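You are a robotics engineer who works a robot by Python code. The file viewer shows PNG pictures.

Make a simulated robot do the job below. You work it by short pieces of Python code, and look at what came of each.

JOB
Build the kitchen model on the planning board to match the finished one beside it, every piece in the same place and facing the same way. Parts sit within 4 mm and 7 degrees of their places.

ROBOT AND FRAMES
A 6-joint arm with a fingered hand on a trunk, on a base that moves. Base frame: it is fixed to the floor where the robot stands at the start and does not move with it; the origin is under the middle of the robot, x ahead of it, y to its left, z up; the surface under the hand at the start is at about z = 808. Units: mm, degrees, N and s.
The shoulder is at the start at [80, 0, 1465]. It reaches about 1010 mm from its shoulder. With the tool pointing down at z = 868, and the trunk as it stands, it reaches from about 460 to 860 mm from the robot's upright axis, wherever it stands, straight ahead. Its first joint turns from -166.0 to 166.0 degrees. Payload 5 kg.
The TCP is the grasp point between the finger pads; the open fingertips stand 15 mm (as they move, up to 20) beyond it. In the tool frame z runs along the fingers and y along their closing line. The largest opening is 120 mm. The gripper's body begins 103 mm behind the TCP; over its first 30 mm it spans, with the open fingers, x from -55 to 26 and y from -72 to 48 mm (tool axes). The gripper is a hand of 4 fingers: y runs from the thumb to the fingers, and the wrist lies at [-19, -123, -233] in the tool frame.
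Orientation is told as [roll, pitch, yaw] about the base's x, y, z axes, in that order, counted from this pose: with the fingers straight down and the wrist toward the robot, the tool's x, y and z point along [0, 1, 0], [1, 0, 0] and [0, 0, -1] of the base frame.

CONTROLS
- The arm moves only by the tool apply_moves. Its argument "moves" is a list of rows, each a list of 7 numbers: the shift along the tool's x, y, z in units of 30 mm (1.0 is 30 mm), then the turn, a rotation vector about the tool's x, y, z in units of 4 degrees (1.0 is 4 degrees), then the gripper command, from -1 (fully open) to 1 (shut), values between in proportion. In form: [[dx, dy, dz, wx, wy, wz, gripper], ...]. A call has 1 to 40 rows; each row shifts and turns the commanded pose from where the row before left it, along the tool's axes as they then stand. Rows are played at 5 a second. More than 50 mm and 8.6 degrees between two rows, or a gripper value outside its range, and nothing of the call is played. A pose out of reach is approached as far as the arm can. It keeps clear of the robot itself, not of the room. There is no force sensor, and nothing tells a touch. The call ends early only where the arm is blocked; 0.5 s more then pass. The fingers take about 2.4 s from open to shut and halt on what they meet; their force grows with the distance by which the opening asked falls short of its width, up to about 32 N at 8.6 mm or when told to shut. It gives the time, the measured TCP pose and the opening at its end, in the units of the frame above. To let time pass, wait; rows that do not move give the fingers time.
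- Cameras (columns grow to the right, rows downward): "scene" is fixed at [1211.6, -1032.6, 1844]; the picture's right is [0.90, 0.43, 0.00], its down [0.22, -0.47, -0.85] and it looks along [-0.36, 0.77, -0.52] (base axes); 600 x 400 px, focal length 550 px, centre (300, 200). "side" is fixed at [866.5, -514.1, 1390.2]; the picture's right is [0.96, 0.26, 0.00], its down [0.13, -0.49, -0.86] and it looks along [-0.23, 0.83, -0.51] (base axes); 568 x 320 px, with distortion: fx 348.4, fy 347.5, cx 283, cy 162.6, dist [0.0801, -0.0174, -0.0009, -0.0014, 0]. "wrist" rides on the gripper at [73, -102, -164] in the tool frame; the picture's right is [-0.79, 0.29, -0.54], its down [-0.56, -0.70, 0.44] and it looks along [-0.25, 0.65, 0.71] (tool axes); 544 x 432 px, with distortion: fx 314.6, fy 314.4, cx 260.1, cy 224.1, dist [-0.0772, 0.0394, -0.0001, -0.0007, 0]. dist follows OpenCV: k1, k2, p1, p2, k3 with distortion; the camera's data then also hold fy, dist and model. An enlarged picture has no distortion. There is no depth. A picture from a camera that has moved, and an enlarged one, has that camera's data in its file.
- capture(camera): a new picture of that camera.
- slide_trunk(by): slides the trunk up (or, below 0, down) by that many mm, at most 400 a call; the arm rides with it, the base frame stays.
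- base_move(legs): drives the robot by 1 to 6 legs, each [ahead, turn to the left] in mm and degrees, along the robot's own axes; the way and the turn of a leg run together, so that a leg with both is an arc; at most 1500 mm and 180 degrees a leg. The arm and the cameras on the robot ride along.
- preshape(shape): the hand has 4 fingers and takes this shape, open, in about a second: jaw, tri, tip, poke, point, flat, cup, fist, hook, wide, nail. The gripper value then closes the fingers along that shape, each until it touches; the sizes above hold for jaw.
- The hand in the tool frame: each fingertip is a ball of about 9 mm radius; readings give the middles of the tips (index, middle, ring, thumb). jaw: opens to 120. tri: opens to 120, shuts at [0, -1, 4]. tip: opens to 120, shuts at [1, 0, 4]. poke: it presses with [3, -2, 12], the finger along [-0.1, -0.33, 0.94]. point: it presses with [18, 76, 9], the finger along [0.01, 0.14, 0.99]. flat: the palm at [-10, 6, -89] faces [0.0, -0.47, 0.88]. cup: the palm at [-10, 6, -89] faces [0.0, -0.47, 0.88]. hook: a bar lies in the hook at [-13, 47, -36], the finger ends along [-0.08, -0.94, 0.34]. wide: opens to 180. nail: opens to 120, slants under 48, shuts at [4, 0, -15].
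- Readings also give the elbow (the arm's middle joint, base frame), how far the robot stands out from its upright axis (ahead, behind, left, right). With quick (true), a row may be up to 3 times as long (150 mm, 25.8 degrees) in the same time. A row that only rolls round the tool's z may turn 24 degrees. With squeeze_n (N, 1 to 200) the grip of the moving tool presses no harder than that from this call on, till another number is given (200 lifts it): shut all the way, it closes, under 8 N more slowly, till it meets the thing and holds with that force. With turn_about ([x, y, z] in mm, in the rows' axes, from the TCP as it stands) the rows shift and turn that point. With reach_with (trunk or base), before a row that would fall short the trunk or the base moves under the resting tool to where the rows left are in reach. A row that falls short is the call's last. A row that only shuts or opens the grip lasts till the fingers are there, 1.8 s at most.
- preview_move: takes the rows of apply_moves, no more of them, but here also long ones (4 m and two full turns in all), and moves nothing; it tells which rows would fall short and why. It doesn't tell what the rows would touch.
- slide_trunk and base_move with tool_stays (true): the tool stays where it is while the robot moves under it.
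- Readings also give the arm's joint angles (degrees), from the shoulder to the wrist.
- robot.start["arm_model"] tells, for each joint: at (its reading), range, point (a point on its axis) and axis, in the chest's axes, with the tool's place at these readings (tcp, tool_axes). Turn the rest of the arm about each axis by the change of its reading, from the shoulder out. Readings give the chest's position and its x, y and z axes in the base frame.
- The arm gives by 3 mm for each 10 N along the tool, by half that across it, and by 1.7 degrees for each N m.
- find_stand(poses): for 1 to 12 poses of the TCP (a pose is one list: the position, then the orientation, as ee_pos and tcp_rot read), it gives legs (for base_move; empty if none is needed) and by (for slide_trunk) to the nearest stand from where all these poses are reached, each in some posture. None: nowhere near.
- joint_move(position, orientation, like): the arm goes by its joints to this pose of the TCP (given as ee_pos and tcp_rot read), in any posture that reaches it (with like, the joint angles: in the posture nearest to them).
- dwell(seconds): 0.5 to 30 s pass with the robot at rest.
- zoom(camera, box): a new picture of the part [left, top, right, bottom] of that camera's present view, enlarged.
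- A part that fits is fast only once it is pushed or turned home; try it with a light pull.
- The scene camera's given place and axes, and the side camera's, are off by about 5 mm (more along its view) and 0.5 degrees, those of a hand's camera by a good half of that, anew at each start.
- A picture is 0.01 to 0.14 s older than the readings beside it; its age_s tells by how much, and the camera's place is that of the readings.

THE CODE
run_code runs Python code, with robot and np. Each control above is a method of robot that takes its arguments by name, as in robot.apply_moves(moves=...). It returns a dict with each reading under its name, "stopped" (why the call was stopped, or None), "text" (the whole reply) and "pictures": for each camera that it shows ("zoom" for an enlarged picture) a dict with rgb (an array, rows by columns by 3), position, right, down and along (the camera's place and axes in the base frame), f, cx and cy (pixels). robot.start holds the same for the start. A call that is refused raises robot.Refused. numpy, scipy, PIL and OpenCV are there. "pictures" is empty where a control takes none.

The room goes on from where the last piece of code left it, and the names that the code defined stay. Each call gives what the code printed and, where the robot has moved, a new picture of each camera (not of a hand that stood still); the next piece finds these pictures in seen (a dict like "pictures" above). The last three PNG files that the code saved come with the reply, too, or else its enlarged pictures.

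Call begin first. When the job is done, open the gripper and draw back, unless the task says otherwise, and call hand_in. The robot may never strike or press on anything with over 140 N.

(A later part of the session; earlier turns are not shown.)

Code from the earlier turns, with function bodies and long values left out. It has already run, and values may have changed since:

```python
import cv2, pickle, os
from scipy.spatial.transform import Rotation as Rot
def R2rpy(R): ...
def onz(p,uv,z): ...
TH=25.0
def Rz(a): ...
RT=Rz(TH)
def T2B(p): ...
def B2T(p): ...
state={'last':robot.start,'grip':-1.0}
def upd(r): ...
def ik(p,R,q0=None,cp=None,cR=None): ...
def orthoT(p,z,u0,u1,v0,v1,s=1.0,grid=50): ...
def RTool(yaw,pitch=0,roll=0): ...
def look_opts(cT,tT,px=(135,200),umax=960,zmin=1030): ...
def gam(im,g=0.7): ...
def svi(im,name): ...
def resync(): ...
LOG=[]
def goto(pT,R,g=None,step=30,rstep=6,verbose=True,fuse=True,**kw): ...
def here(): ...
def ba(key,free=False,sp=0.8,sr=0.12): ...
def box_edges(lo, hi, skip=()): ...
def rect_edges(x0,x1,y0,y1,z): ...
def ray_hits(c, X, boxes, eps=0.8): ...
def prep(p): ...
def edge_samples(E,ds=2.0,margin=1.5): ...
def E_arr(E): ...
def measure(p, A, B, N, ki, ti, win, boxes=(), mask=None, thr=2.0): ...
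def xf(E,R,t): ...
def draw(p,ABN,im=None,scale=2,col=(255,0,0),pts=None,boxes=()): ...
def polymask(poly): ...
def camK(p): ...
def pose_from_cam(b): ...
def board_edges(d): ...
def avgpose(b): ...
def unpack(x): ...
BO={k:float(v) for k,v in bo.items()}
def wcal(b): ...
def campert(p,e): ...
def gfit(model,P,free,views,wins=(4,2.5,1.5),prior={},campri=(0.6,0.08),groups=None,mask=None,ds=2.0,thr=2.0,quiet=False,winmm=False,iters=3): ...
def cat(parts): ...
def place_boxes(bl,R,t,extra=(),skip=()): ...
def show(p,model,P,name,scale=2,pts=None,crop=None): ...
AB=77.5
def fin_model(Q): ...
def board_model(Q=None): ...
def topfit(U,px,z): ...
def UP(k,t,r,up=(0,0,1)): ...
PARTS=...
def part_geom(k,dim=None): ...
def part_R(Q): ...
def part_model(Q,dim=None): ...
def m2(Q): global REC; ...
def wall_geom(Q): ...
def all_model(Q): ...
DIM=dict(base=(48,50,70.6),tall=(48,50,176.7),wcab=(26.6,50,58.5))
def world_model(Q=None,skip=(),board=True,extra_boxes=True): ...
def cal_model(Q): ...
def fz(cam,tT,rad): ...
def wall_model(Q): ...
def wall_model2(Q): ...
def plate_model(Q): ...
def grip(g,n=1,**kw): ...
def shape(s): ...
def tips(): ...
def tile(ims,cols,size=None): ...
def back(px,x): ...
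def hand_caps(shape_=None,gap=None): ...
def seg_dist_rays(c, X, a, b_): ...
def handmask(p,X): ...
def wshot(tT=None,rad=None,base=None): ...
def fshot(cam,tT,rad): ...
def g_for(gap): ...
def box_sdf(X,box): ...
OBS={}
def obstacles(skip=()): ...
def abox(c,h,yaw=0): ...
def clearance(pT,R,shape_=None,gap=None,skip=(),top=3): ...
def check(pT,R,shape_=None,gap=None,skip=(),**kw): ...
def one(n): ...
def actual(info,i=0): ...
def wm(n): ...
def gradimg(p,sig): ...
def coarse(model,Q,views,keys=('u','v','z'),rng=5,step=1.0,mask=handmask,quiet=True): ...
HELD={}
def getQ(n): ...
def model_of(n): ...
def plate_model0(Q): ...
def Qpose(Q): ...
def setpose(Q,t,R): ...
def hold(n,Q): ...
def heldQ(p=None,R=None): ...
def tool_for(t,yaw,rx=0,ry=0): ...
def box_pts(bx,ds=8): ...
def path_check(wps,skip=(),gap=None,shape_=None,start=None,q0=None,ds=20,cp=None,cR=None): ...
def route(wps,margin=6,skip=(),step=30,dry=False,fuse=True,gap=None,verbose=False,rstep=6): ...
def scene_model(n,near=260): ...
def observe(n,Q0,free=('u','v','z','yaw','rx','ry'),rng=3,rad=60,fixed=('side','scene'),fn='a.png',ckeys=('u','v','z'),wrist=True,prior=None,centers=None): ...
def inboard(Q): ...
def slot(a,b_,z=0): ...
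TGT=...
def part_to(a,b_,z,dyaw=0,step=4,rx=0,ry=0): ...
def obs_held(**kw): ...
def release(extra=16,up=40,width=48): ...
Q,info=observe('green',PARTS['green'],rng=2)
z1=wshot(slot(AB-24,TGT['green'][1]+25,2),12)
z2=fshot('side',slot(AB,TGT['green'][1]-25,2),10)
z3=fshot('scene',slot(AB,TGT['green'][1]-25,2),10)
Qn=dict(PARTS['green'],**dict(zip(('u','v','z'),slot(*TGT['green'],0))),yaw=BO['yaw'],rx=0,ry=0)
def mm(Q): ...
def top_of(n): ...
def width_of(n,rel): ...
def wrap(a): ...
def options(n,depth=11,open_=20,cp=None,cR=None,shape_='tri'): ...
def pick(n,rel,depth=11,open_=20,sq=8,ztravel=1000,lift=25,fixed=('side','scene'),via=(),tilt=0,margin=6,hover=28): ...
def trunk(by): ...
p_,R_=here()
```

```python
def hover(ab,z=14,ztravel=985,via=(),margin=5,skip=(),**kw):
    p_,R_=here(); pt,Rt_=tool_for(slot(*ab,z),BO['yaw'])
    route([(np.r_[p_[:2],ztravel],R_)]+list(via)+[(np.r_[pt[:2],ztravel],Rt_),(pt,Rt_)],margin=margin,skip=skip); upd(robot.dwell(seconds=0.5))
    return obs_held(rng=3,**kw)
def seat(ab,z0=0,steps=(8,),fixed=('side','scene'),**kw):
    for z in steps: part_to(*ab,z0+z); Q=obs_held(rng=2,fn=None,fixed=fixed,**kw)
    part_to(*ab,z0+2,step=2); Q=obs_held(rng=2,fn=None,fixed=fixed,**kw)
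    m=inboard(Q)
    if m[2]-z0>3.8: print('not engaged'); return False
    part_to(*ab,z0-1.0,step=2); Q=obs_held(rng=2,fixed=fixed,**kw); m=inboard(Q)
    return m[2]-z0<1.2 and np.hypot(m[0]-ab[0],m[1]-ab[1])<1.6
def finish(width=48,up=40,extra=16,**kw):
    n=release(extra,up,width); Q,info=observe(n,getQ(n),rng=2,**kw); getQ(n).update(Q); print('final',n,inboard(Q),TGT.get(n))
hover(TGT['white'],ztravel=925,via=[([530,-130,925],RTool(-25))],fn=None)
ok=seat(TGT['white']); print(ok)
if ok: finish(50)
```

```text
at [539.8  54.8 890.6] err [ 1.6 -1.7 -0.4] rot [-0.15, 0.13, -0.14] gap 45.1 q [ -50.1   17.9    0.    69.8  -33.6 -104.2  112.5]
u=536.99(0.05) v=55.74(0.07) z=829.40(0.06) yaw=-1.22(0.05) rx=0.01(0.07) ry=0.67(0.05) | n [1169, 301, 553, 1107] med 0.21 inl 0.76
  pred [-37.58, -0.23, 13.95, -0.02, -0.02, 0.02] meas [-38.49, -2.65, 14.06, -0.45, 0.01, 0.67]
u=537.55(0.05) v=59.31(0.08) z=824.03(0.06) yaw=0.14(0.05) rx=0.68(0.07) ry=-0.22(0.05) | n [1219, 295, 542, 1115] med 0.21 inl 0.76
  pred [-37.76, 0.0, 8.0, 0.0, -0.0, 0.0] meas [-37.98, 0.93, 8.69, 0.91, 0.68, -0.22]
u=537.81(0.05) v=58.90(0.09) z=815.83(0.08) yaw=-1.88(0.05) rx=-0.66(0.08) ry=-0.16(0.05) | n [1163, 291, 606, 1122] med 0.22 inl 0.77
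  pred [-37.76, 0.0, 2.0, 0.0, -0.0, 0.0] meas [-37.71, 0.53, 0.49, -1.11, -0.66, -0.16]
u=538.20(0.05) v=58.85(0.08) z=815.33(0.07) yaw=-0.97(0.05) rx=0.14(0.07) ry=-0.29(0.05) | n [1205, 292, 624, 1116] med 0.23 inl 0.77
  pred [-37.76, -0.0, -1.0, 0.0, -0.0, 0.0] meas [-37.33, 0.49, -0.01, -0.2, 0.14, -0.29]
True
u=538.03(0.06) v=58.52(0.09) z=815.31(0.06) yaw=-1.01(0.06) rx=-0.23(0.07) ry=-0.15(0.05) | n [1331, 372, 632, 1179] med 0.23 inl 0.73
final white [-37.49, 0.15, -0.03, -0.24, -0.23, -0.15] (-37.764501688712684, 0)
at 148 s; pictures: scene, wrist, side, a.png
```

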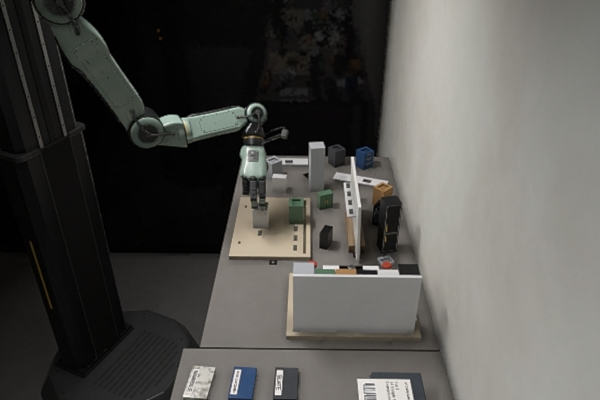

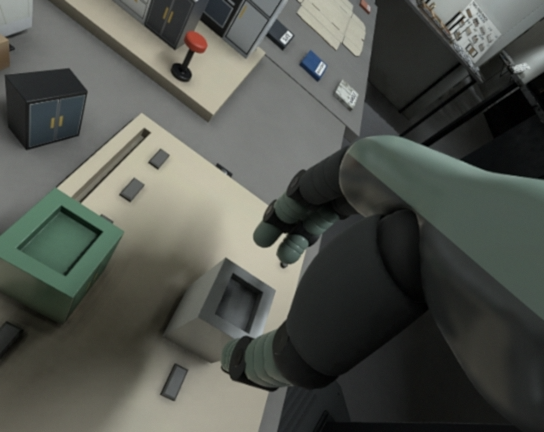

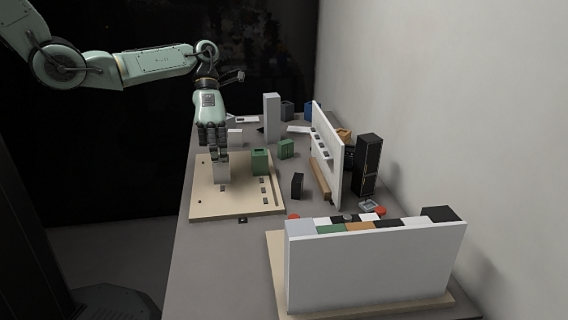

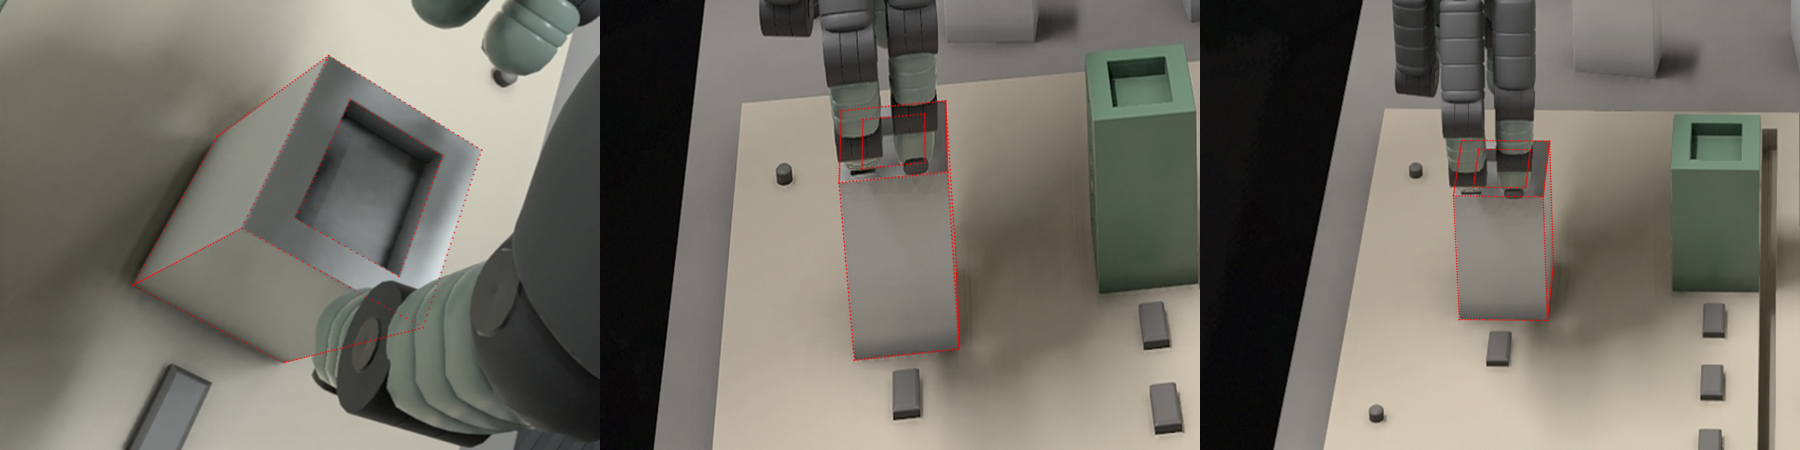

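```python
route([([560,20,960],RTool(-70)),([600,-30,960],RTool(0)),([640,-30,930],RTool(0))])
def truepose():
    b=wshot(); ob=list(obstacles(('table','board','room')).values()); a,_=world_model()
    _,info=gfit(lambda Q:(a,ob),{},[],[b],wins=(3,1.5,1),mask=handmask,campri=(1.5,0.3),quiet=True,ds=2)
    return actual(info)
def dev():
    pa,Ra=truepose(); p,R=here(); return np.r_[pa-p,np.degrees(RT.T@Rot.from_matrix(Ra@R.T).as_rotvec())]
np.set_printoptions(precision=2)
upd(robot.dwell(seconds=0.5)); print('start',dev())
for d in [(0,0,-1),(0,0,-1),(0,0,-1),(0,0,-4),(0,0,-4),(0.3,0,0),(0.3,0,0),(0.3,0,0),(-0.3,0,0),(-0.3,0,0),(0,1,0),(0,1,0),(0,-1,0),(0,-1,0),(0,0,0),(0,0,11)]:
    p_,R_=here(); goto(p_+d,R_,fuse=False,verbose=False); e0=dev(); upd(robot.dwell(seconds=1)); print(d,e0,dev())
```

```text
at [640.4 -29.4 929.6] err [ 0.4  0.6 -0.4] rot [0.1, 0.5, -0.2] gap 66.7 q [-23.1   9.4   0.   88.5   1.2 -61.3  -1.9]
start [ 0.58  0.31 -0.43  0.11  0.1  -0.13]
(0, 0, -1) [ 0.65  0.4  -0.59  0.11  0.14 -0.14] [ 0.39  0.44 -0.29  0.09  0.1  -0.15]
(0, 0, -1) [-0.53  0.51 -0.5   0.08  0.08 -0.16] [-0.44  0.48 -0.49  0.08  0.11 -0.15]
(0, 0, -1) [-0.41 -0.33 -0.7   0.06  0.09 -0.14] [-0.43 -0.44 -0.68  0.08  0.08 -0.15]
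(0, 0, -4) [-0.44  0.64 -1.18  0.09  0.18 -0.16] [-0.34  0.58 -0.86  0.08  0.1  -0.16]
(0, 0, -4) [-0.84  0.65 -0.87  0.06  0.05 -0.16] [-1.04  0.65 -0.89  0.06  0.04 -0.17]
(0.3, 0, 0) [-1.32  0.64 -0.91  0.06  0.04 -0.17] [-1.29  0.65 -0.85  0.06  0.04 -0.16]
(0.3, 0, 0) [-0.39  0.54 -1.11  0.12  0.06 -0.13] [-0.43  0.66 -1.03  0.08  0.07 -0.15]
(0.3, 0, 0) [-0.71  0.62 -1.07  0.09  0.06 -0.14] [-0.72  0.66 -1.03  0.08  0.07 -0.15]
(-0.3, 0, 0) [-0.41  0.63 -1.07  0.09  0.06 -0.14] [-0.4   0.62 -1.07  0.09  0.07 -0.14]
(-0.3, 0, 0) [-0.09  0.59 -1.07  0.1   0.06 -0.13] [-0.07  0.61 -0.64  0.11  0.05 -0.13]
(0, 1, 0) [-0.06 -0.39 -0.65  0.11  0.04 -0.13] [ 0.26  0.71 -0.88  0.08  0.13 -0.16]
(0, 1, 0) [-0.04  0.82  0.26  0.08  0.05 -0.16] [ 0.01  0.76  0.25  0.07  0.05 -0.16]
(0, -1, 0) [ 0.11  0.73 -1.02  0.07  0.08 -0.16] [ 0.18  0.8  -0.93  0.06  0.06 -0.16]
(0, -1, 0) [ 0.35  0.73 -1.26  0.09  0.11 -0.13] [ 0.43  0.81 -1.12  0.08  0.1  -0.15]
(0, 0, 0) [ 0.5   0.75 -1.21  0.1   0.12 -0.14] [ 0.45  0.78 -1.19  0.09  0.12 -0.15]
(0, 0, 11) [ 0.22  0.76 -1.19  0.1   0.07 -0.15] [ 0.35  0.78 -1.24  0.11  0.09 -0.13]
at 176 s; pictures: scene, wrist, side
```

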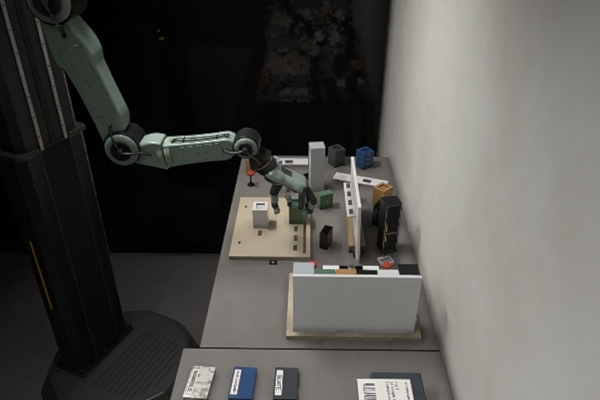

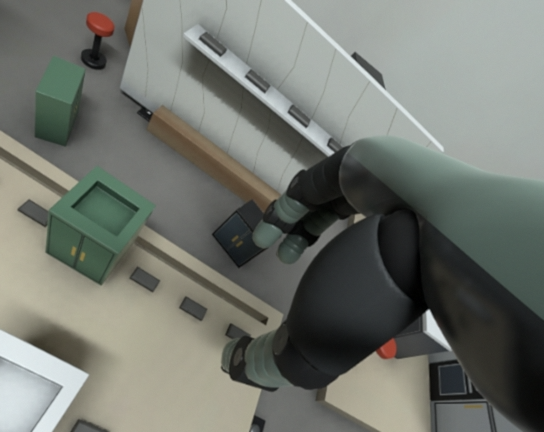

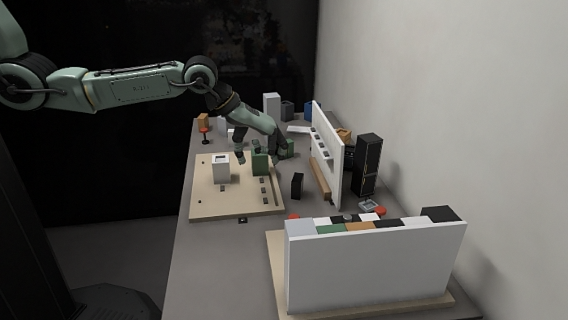

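```python
for d in [(0.5,0,0),(-0.5,0,0),(0,0.5,0),(0,-0.5,0),(0,0,0.5),(0,0,-0.5),(0,0,-0.5),(0,0,0.5),(0.7,0,0.9),(-0.7,0,-0.9)]:
    p_,R_=here(); Rn=RT@Rot.from_rotvec(np.radians(d)).as_matrix()@RT.T@R_; goto(p_,Rn,fuse=False,verbose=False); upd(robot.dwell(seconds=0.5)); print(d,dev(),state['last']['joint angles'])
L=[l for l in LOG if abs(B2T(l[0])[0]-538)<4 and abs(B2T(l[0])[1]-58)<5]
for a,b_ in zip(L[:-1],L[1:]): print(B2T(b_[0]-a[0]),np.degrees(RT.T@Rot.from_matrix(b_[1]@a[1].T).as_rotvec()),np.degrees(RT.T@Rot.from_matrix(b_[3]@a[3].T).as_rotvec()),b_[4])
```

```text
(0.5, 0, 0) [ 0.62  1.05 -1.42  0.07  0.15 -0.16] [-22.9, 9.3, 0.0, 88.3, 1.8, -60.9, -2.0]
(-0.5, 0, 0) [-0.49  0.89 -1.41  0.07  0.1  -0.16] [-23.2, 9.2, 0.0, 88.5, 1.1, -60.9, -1.8]
(0, 0.5, 0) [-0.48  0.9  -1.37  0.07 -0.4  -0.15] [-23.2, 9.2, 0.0, 88.5, 1.1, -60.9, -1.8]
(0, -0.5, 0) [-0.47  0.9  -1.39  0.06  0.11 -0.16] [-23.2, 9.2, 0.0, 88.5, 1.1, -60.9, -1.8]
(0, 0, 0.5) [-0.59  0.87 -1.4   0.06  0.05 -0.15] [-23.0, 9.2, 0.0, 88.4, 1.6, -60.9, -2.5]
(0, 0, -0.5) [-0.6   0.89 -1.41  0.06  0.04  0.34] [-23.0, 9.2, 0.0, 88.4, 1.6, -60.9, -2.5]
(0, 0, -0.5) [-0.46  0.93 -1.55  0.07  0.07  0.34] [-23.2, 9.2, 0.0, 88.4, 1.1, -60.8, -1.8]
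(0, 0, 0.5) [ 0.75  0.93 -0.78  0.08  0.14 -0.15] [-23.2, 9.4, 0.0, 88.3, 1.1, -61.0, -1.8]
(0.7, 0, 0.9) [ 0.92  0.06 -0.92 -0.06  0.16 -0.01] [-22.6, 9.5, 0.0, 88.2, 2.7, -61.0, -3.6]
(-0.7, 0, -0.9) [-0.17  0.67 -1.03  0.05  0.1   0.34] [-23.0, 9.3, 0.0, 88.4, 1.6, -60.9, -2.6]
[  0.     0.   -34.02] [0. 0. 0.] [ 0.2  0.1 -0. ] [-50.1, 17.9, 0.0, 69.8, -33.6, -104.2, 112.5]
[ 0.23  2.46 -6.09] [-0.04 -0.65  0.44] [-0.01 -0.5   0.6 ] [-50.6, 17.7, 0.0, 69.0, -33.7, -103.1, 113.3]
[ 0.44 -0.23 -6.7 ] [-0.68  0.22 -0.91] [-0.7   0.02 -0.9 ] [-50.9, 18.6, 0.0, 66.2, -33.6, -102.4, 115.4]
[ 0.11 -1.23 -1.5 ] [0.66 0.15 1.11] [ 0.5  -0.01  0.7 ] [-50.6, 18.2, 0.0, 66.9, -33.5, -101.8, 114.3]
[ 0.  0. 40.] [0. 0. 0.] [ 0.1 -0.   0.3] [-50.7, 17.1, 0.0, 75.2, -34.6, -107.7, 110.2]
at 185 s; pictures: scene, wrist, side
```

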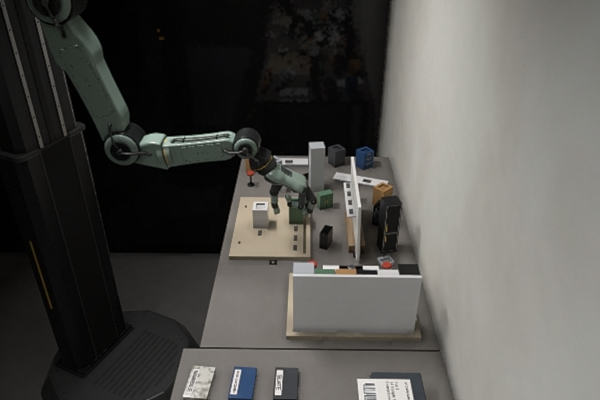

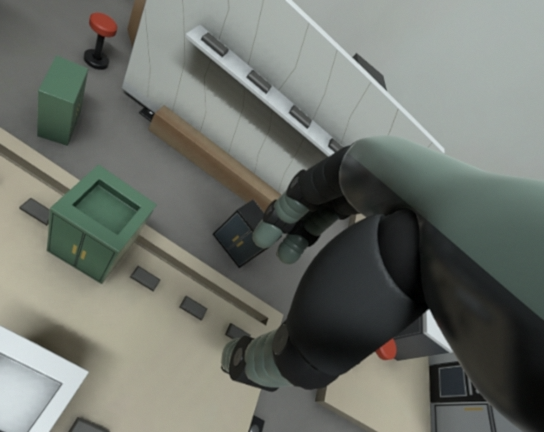

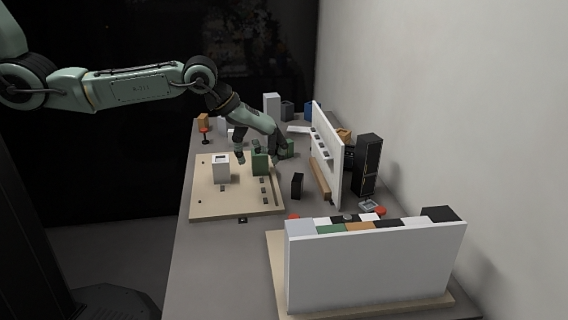

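```python
np.set_printoptions(precision=1)
def stand(u,v,h,z): return dict(cp=np.r_[T2B([u,v,0])[:2],z],cR=Rz(TH+h))
for st in [(70,250,0,1450),(70,250,0,1350),(70,350,0,1400),(70,50,0,1400)]:
    print('STAND',st)
    for n in('dish','dgrey','blue','orange','oven'): options(n,**stand(*st))
# room wall: from the table's back edge in picture k1z / k2z
U=UP('k1z',[920,150,830],180,(1,0,0)); print(B2T(onz(U,[(260,194),(600,211),(980,226)],800)),B2T(onz(U,[(260,189),(600,206),(980,221)],800)))
U=UP('l2z',[840,400,830],200,(1,0,0)); print(B2T(onz(U,[(250,166),(600,124),(190,590)],800)))
```

```text
STAND (70, 250, 0, 1450)
dish rel 0 yaw -49 [-36.6   2.7   0.  101.8 -37.4 -98.8  77.5] 0.0 up 0.0 -113.0 [(27.8, 'wwhite', 7), (36.2, 'worange', 1), (59.4, 'itop', 0)]
dish rel 90 yaw 41 [-10.3  -5.2   0.  110.4  18.8 -73.2 -31.1] 0.0 up 0.0 -91.0 [(32.7, 'stool1', 0), (54.6, 'itop', 3), (57.9, 'wwhite', 0)]
dish rel 180 yaw 131 [  -8.7   19.6    0.    78.5   34.3 -115.  -112. ] 6.2 up 77.8 -115.0 [(20.0, 'worange', 4), (44.1, 'wwhite', 1), (53.4, 'itop', 6)]
dgrey rel 180 yaw 31 [-17.5  32.7   0.   57.9   9.8 -54.7 -16.5] 0.0 up 0.0 -72.0 [(27.5, 'blue', 7), (60.0, 'hob', 0), (75.0, 'counter', 0)]
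STAND (70, 250, 0, 1350)
dish rel 0 yaw -49 [ -36.6    6.7    0.   114.5  -40.3 -111.8   66.7] 0.0 up 43.9 -115.0 [(27.8, 'wwhite', 7), (36.2, 'worange', 1), (59.4, 'itop', 0)]
dish rel 90 yaw 41 [-10.3  -0.8   0.  123.4  18.  -89.8 -25.6] 0.0 up 0.0 -109.0 [(32.7, 'stool1', 0), (54.6, 'itop', 3), (57.9, 'wwhite', 0)]
dgrey rel 90 yaw -59 [-31.3  50.6   0.   41.1 -37.  -91.6  89.3] 0.0 up 0.0 -105.0 [(36.5, 'blue', 4), (54.4, 'counter', 6), (86.7, 'hob', 6)]
dgrey rel 180 yaw 31 [-17.5  33.4   0.   73.5   8.5 -70.8 -13.5] 0.0 up 0.0 -86.0 [(27.5, 'blue', 7), (60.0, 'hob', 0), (75.0, 'counter', 0)]
blue rel -90 yaw 34 [-12.9  56.2   0.   29.8  15.8 -51.9 -26.8] 0.0 up 0.0 -70.0 [(23.7, 'room', 7), (39.3, 'dgrey', 1), (70.1, 'counter', 0)]
orange rel 180 yaw -46 [ -2.8  64.6   0.   11.9 -33.4 -54.9  62.7] 0.0 up 0.0 -78.0 [(-3.2, 'room', 4), (39.1, 'stool2', 0), (41.1, 'oven', 11)]
oven rel -90 yaw -29 [  9.7  51.3   0.   39.8 -13.6 -56.3  23. ] 0.0 up 0.0 -73.0 [(-1.7, 'wall0', 18), (1.7, 'room', 4), (35.5, 'holder', 0)]
STAND (70, 350, 0, 1400)
dish rel 0 yaw -49 [-23.2  -2.7   0.  116.4 -35.4 -98.7  61.7] 0.0 up 0.0 -114.0 [(27.8, 'wwhite', 7), (36.2, 'worange', 1), (59.4, 'itop', 0)]
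dish rel 90 yaw 41 [  6.6  -4.    0.  117.8  26.5 -87.3 -42.8] 0.0 up 0.0 -105.0 [(32.7, 'stool1', 0), (54.6, 'itop', 3), (57.9, 'wwhite', 0)]
dgrey rel 90 yaw -59 [-23.6  40.2   0.   52.7 -36.7 -88.   82.4] 0.0 up 0.0 -102.0 [(36.5, 'blue', 4), (54.4, 'counter', 6), (86.7, 'hob', 6)]
dgrey rel 180 yaw 31 [ -7.9  28.8   0.   72.9  14.7 -67.7 -24.4] 0.0 up 0.0 -83.0 [(27.5, 'blue', 7), (60.0, 'hob', 0), (75.0, 'counter', 0)]
blue rel -90 yaw 34 [ -4.6  54.8   0.   24.1  23.2 -47.9 -39.9] 0.0 up 0.0 -69.0 [(23.7, 'room', 7), (39.3, 'dgrey', 1), (70.1, 'counter', 0)]
STAND (70, 50, 0, 1400)
dish rel 0 yaw -49 [ -53.9   24.1    0.    80.6  -38.5 -109.3   91. ] 0.0 up 33.2 -115.0 [(27.8, 'wwhite', 7), (36.2, 'worange', 1), (59.4, 'itop', 0)]
dish rel 90 yaw 41 [-38.    7.9   0.  104.    2.  -75.   -3.1] 0.0 up 0.0 -93.0 [(32.7, 'stool1', 0), (54.6, 'itop', 3), (57.9, 'wwhite', 0)]
dish rel 180 yaw 131 [ -28.5   30.3    0.    70.3   37.7 -106.1  -93.6] 0.0 up 19.5 -115.0 [(20.0, 'worange', 4), (44.1, 'wwhite', 1), (53.4, 'itop', 6)]
dgrey rel 180 yaw 31 [-33.8  54.4   0.   24.9  -2.6 -42.3   4.3] 0.0 up 0.0 -65.0 [(27.5, 'blue', 7), (60.0, 'hob', 0), (75.0, 'counter', 0)]
oven rel -90 yaw -29 [ -7.2  53.1   0.   27.5 -26.5 -52.3  46.9] 0.0 up 0.0 -72.0 [(-1.7, 'wall0', 18), (1.7, 'room', 4), (35.5, 'holder', 0)]
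[[1025.1  268.3  800. ]
 [1022.1  102.2  800. ]
 [1020.8  -96.8  800. ]] [[1027.6  268.4  800. ]
 [1024.7  102.2  800. ]
 [1023.5  -97.   800. ]]
[[1027.5  570.5  800. ]
 [1028.5  348.6  800. ]
 [ 756.3  572.6  800. ]]
at 185 s; pictures: none, as the robot has not moved
```

```python
OBS['room']=abox([1123.5,0,1200],[100,2000,1200],-0.77); OBS['table']=abox([724,60,700],[300,1000,100],-0.77)
for c,t in [([300,-150,1080],[520,100,300]),([280,-250,1080],[520,100,300]),([330,200,1100],[520,200,300]),([300,-300,1050],[520,0,300])]:
    os_=look_opts(c,t,zmin=860); print(c,len(os_))
    for o in os_[:3]: print('   ',round(o[0]),o[1],R2rpy(RT.T@o[2]),o[3],round(o[4]),round(o[5]))
```

```text
[300, -150, 1080] 24
    42 [ 351.  -183.5  884.2] [12.  17.1  6.1] [ 18.6  -8.1   0.  103.3  21.7 -89.3 -43.3] 870 449
    44 [ 335.6 -181.5  880.5] [14.8 20.  -2.2] [ 20.8  -9.3   0.  103.6  20.9 -89.6 -35.7] 861 436
    48 [ 366.3 -182.9  888.7] [ 8.8 14.7 14.4] [ 16.4  -7.1   0.  103.3  22.6 -89.2 -50.8] 880 469
[280, -250, 1080] 21
    57 [ 343.1 -262.   885.2] [16.2 13.5 13. ] [ 30.7   2.    0.   91.3  27.5 -96.4 -59.2] 869 443
    63 [ 254.  -125.7  918.9] [  -8.4   61.7 -127.7] [  39.8  -19.7    0.   113.4   19.5 -110.4   60.5] 879 307
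    64 [ 358.1 -260.2  890.6] [12.4 10.5 21. ] [ 28.7   2.4   0.   92.   28.8 -96.5 -66.7] 881 461
[330, 200, 1100] 30
    31 [396.9 111.8 927.3] [-10.   20.2  12.7] [-54.   -7.2   0.  111.6 -12.4 -89.9   9.9] 917 505
    31 [381.7 108.7 923.7] [-7.6 19.9  3.8] [-54.   -9.5   0.  113.1 -12.8 -90.4  20. ] 915 486
    31 [411.5 117.5 930.8] [-12.3  20.9  21.6] [-54.4  -5.1   0.  109.9 -12.  -89.5   0.2] 918 519
[300, -300, 1050] 14
    76 [ 388.1 -314.4  865.3] [ 7.2 10.  27.3] [ 28.8  10.1   0.   79.   27.7 -90.7 -78.2] 862 491
    83 [ 401.3 -307.9  871.8] [ 3.   8.3 35.6] [ 27.    9.7   0.   80.6  28.8 -91.5 -85.9] 874 499
    91 [ 412.8 -299.1  878.6] [-1.3  7.2 44. ] [ 25.3   9.    0.   82.7  29.8 -92.5 -93.7] 884 502
at 185 s; pictures: none, as the robot has not moved
```

```python
o=look_opts([320,-150,1100],[560,120,300],zmin=860)[0]; print(o[1],R2rpy(RT.T@o[2]),o[3])
p_,R_=here(); route([([560,-160,950],R_),(o[1],o[2])],verbose=True)
b=wshot(); svi(cv2.resize(gam(b['rgb'],0.5),None,fx=2,fy=2,interpolation=cv2.INTER_CUBIC),'a.png')
svi(gam(orthoT(b,0,100,1100,-500,900,0.7,100),0.5),'b.png')
```

```text
[ 373.3 -180.8  904.3] [12.8 16.3  6. ] [ 16.6  -6.    0.  104.4  22.6 -91.3 -39.7]
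route {'e': 0.0, 'dq': np.float64(3.1), 'clear': [(76.3, 'hand', 'table', 1), (79.2, 'hand', 'wblack', 0), (85.5, 'hand', 'white', 0), (88.1, 'hand', 'board', 1)], 'q': array([ 16.6,  -6. ,   0. , 104.4,  22.6, -91.3, -39.7]), 'q6': (np.float64(-91.3), np.float64(-62.0)), 'elb': np.float64(91.1)}
at [ 372.7 -180.5  902. ] err [-0.6  0.2 -2.3] rot [0.05, 0.03, 0.21] gap 66.7 q [ 16.4  -6.    0.  104.   22.7 -90.9 -39.8]
at 189 s; pictures: scene, wrist, side, a.png, b.png
```

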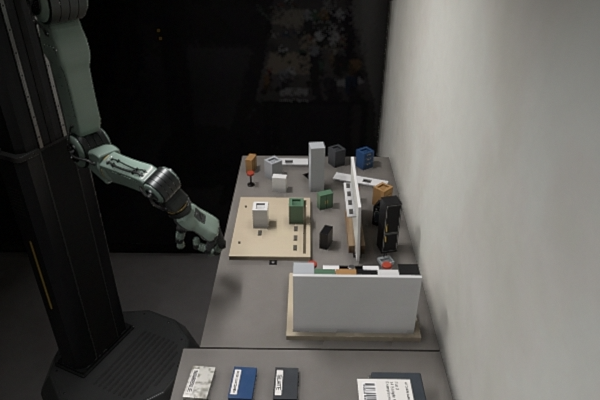

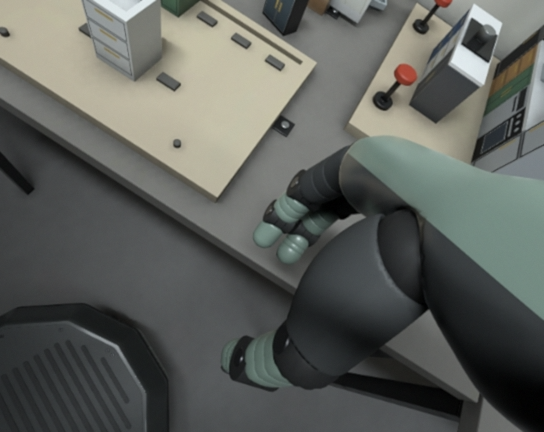

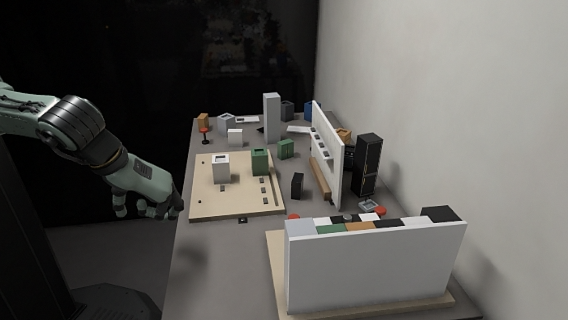

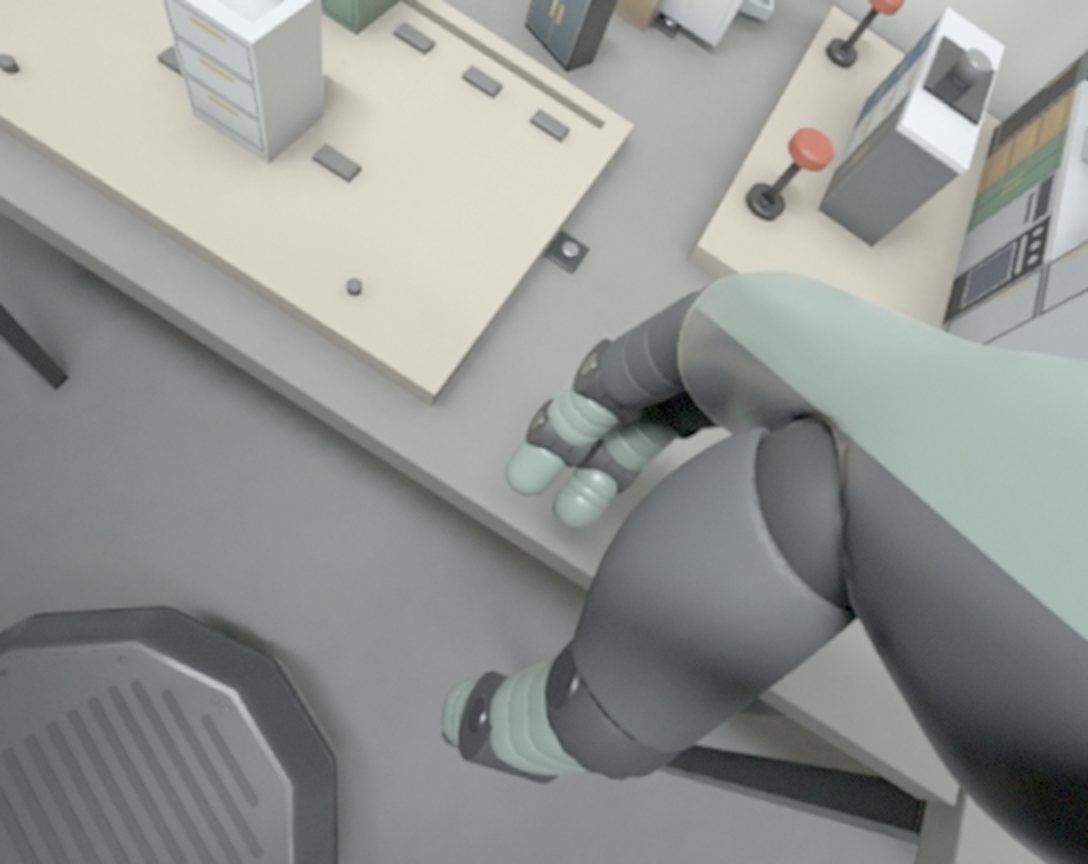

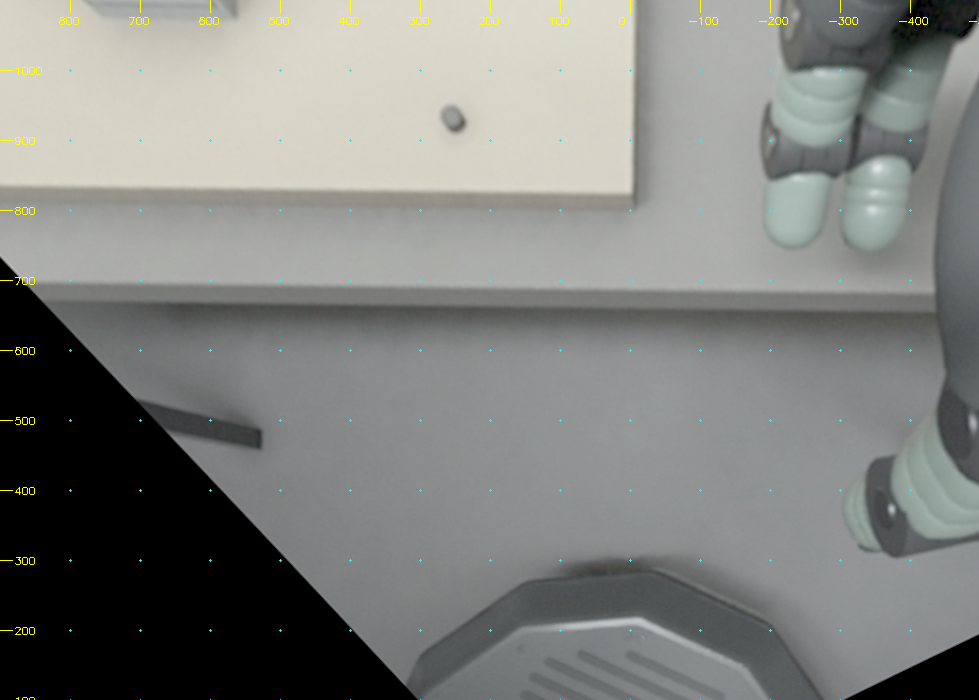

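```python
def base_pose():
    r=state['last']; c=np.array(r['chest position']); ax=np.array(r['chest axes'][0]); return B2T(c),np.degrees(np.arctan2(ax[1],ax[0]))-TH
def drive(legs,**kw):
    r=upd(robot.base_move(legs=[[float(a),float(b)] for a,b in legs],**kw)); upd(robot.dwell(seconds=0.5)); resync(); c,h=base_pose(); print('base',c,round(h,1),r['robot x, y, heading'],'tcp',here()[0]); return r
def drive_to(u,v,h=0,back=False):
    c,h0=base_pose(); d=np.array([u,v])-c[:2]; a=np.degrees(np.arctan2(d[1],d[0])); L=np.linalg.norm(d)
    if back: a=wrap(a+180); L=-L
    legs=[[0,wrap(a-h0)],[L,0],[0,wrap(h-a)]]; legs=[l for l in legs if abs(l[0])>1 or abs(l[1])>0.7]; print(legs); return drive(legs)
route([([450,-200,1000],RTool(-10,8)),([500,-233,1080],RTool(-25))])
drive_to(60,230,0)
print('dev',dev()); print(state['last']['text'])
```

```text
at [ 499.7 -233.3 1080.5] err [-0.3 -0.3  0.5] rot [0.05, -0.13, -0.2] gap 66.7 q [  3.2   1.6   0.  124.2   1.9 -88.7  -2.4]
[[0, np.float64(100.58928080454183)], [np.float64(236.84135503058516), 0], [0, np.float64(-75.58928080454181)]]
base [  55.4  226.9 1551.1] 2.6 [-43.9, 232.8, 27.6] tcp [ 605.8  251.3 1079.8]
dev [ 0.3  0.2 -0.2  0.  -0.1  0.2]
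t: 202.5
ee_pos: [442.8, 483.8, 1079.8]
tcp_rot: [0.0, 0.0, 27.4]
finger_gap: 66.7
shape: tri
fingertips: [[11.7, 41.7, 4.9], [-11.9, 42.5, 4.8], [-33.1, -9.0, -64.9], [-0.6, -44.0, 4.2]]
joint angles: [3.2, 1.5, 0.0, 124.1, 1.8, -88.6, -2.5]
elbow: [70.6, 283.6, 1144.5]
trunk travel left (down, up): [-830.0, 10.0]
robot x, y, heading: [-43.9, 232.8, 27.6]
stands out: [633.0, 296.0, 338.0, 338.0]
chest position: [-45.7, 229.1, 1551.1]
chest axes: [[0.886, 0.4637, 0.0], [-0.4637, 0.886, 0.0001], [0.0001, 0.0, 1.0]]
at 203 s; pictures: scene, wrist, side
```

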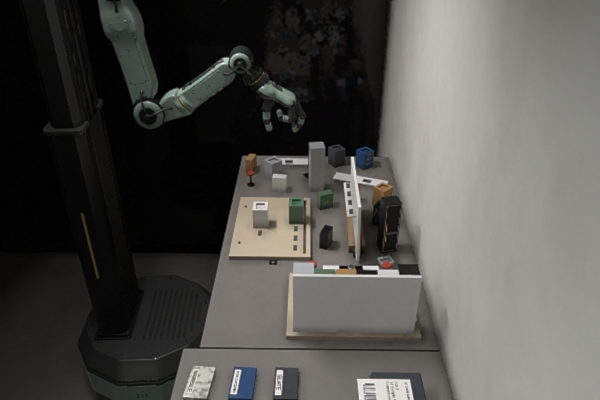

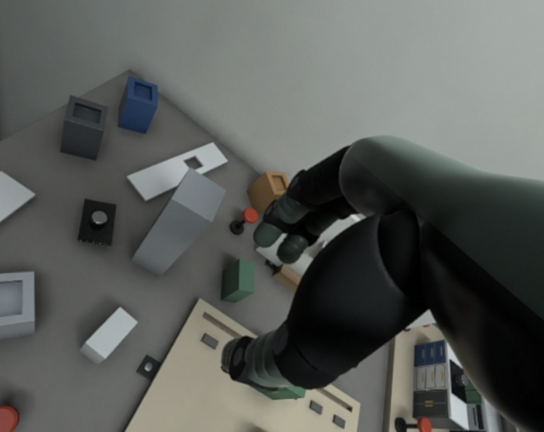

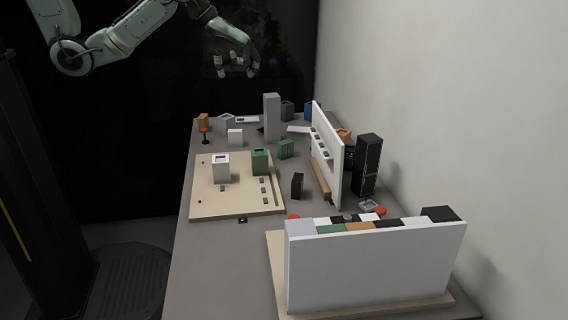

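```python
route([([560,250,1000],RTool(0))])
pick('dish',0,ztravel=1000);
```

```text
at [560.4 251.8 999.3] err [ 0.4  1.8 -0.7] rot [0.1, 0.1, 0.3] gap 66.7 q [  2.6  -9.3   0.  121.    0.1 -74.8  -0.1]
at [564.7 405.3 899.8] err [ 0.6 -1.2  0.6] rot [-0.02, -0.28, -0.01] gap 68.3 q [-34.9   5.4   0.   88.1 -37.1 -90.5  85.1]
u=564.20(0.04) v=405.94(0.08) yaw=-49.05(0.07) | n [912, 380, 976, 1152] med 0.34 inl 0.66
moved by [ 0.1 -0.6 -0.3] off [ 0.4 -1.9  0.1]
at [565.9 407.4 859.3] err [ 1.3  1.1 -0.9] rot [-0.09, -0.35, 0.25] gap 68.3 q [-34.9   6.3   0.   80.2 -37.3 -84.9  89.4]
gap 42.7 [[10.5, 29.2, 5.2], [-11.4, 29.4, 5.6], [-33.1, -5.3, -77.8], [0.2, -32.4, 2.7]]
u=563.01(0.06) v=405.79(0.20) z=824.93(0.11) yaw=-49.24(0.07) rx=-0.27(0.08) ry=-0.01(0.12) | n [669, 171, 962, 936] med 0.32 inl 0.66
  pred [-16.36, 348.3, 9.66, -48.28, 0.0, 0.0] meas [-17.18, 347.72, 9.59, -48.47, -0.27, -0.01]
at 216 s; pictures: scene, wrist, side, a.png
```

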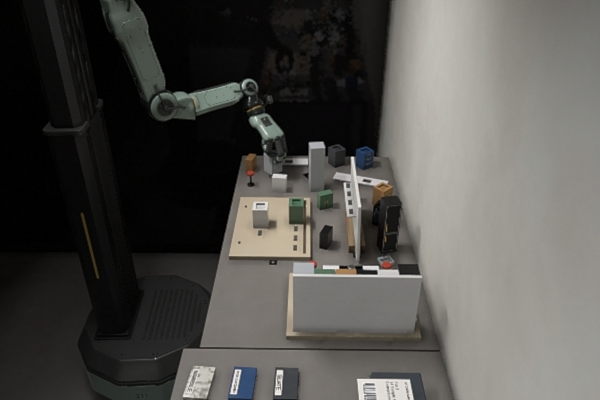

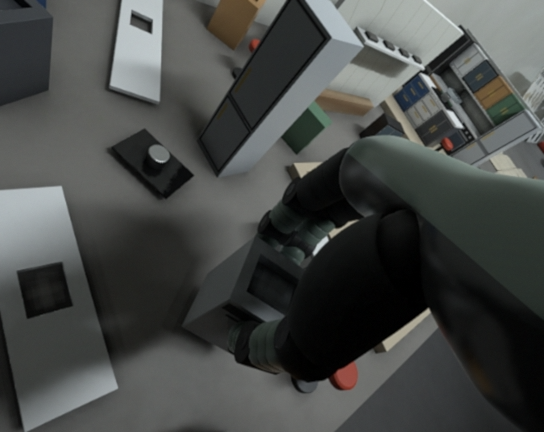

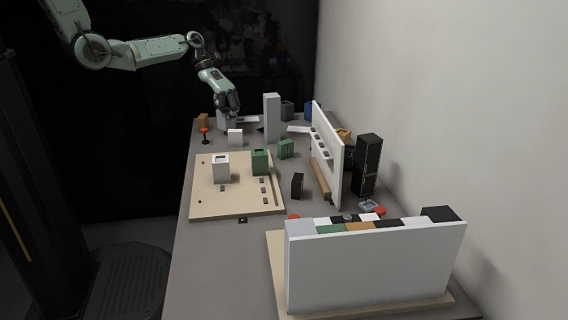

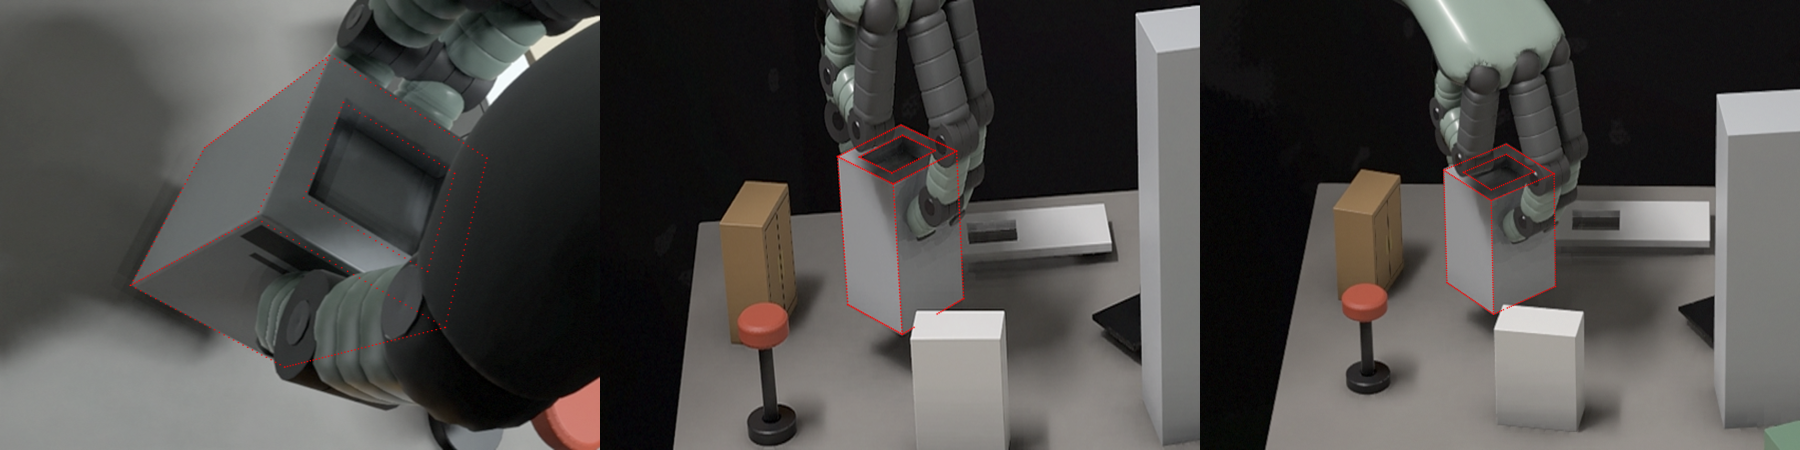

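```python
def obs_held(gain_r=0.5,**kw):
    n=HELD['n']; Qp=heldQ(); Q,info=observe(n,Qp,**kw); pred=inboard(Qp)
    Qf=dict(Q); 
    for k in('rx','ry','yaw'): Qf[k]=Qp[k]+gain_r*wrap(Q[k]-Qp[k])
    hold(n,Qf); print('  pred',pred,'meas',inboard(Q)); return Q
a,b_=TGT['dish']
hover((a,b_-8),z=16,ztravel=990,via=[([560,250,990],RTool(-10))],fn=None)
part_to(a,b_-2,9); Q=obs_held(rng=2)
```

```text
at [652.9  22.8 892. ] err [-0.4 -1.7  0.4] rot [-0.36, 0.1, -0.41] gap 41.8 q [ 32.4  10.6   0.   80.4  19.8 -59.1 -34.2]
u=649.32(0.07) v=22.56(0.07) z=831.53(0.05) yaw=-1.22(0.06) rx=0.01(0.06) ry=0.18(0.06) | n [924, 449, 935, 1379] med 0.30 inl 0.71
  pred [77.45, -33.85, 16.05, -0.05, -0.05, 0.01] meas [74.27, -34.31, 16.19, -0.45, 0.01, 0.18]
u=653.00(0.07) v=29.31(0.10) z=824.43(0.05) yaw=-1.19(0.07) rx=0.18(0.08) ry=0.24(0.06) | n [843, 434, 922, 1375] med 0.30 inl 0.72
  pred [77.5, -27.58, 9.0, 0.0, 0.0, 0.0] meas [77.87, -27.52, 9.09, -0.42, 0.18, 0.24]
at 225 s; pictures: scene, wrist, side, a.png
```

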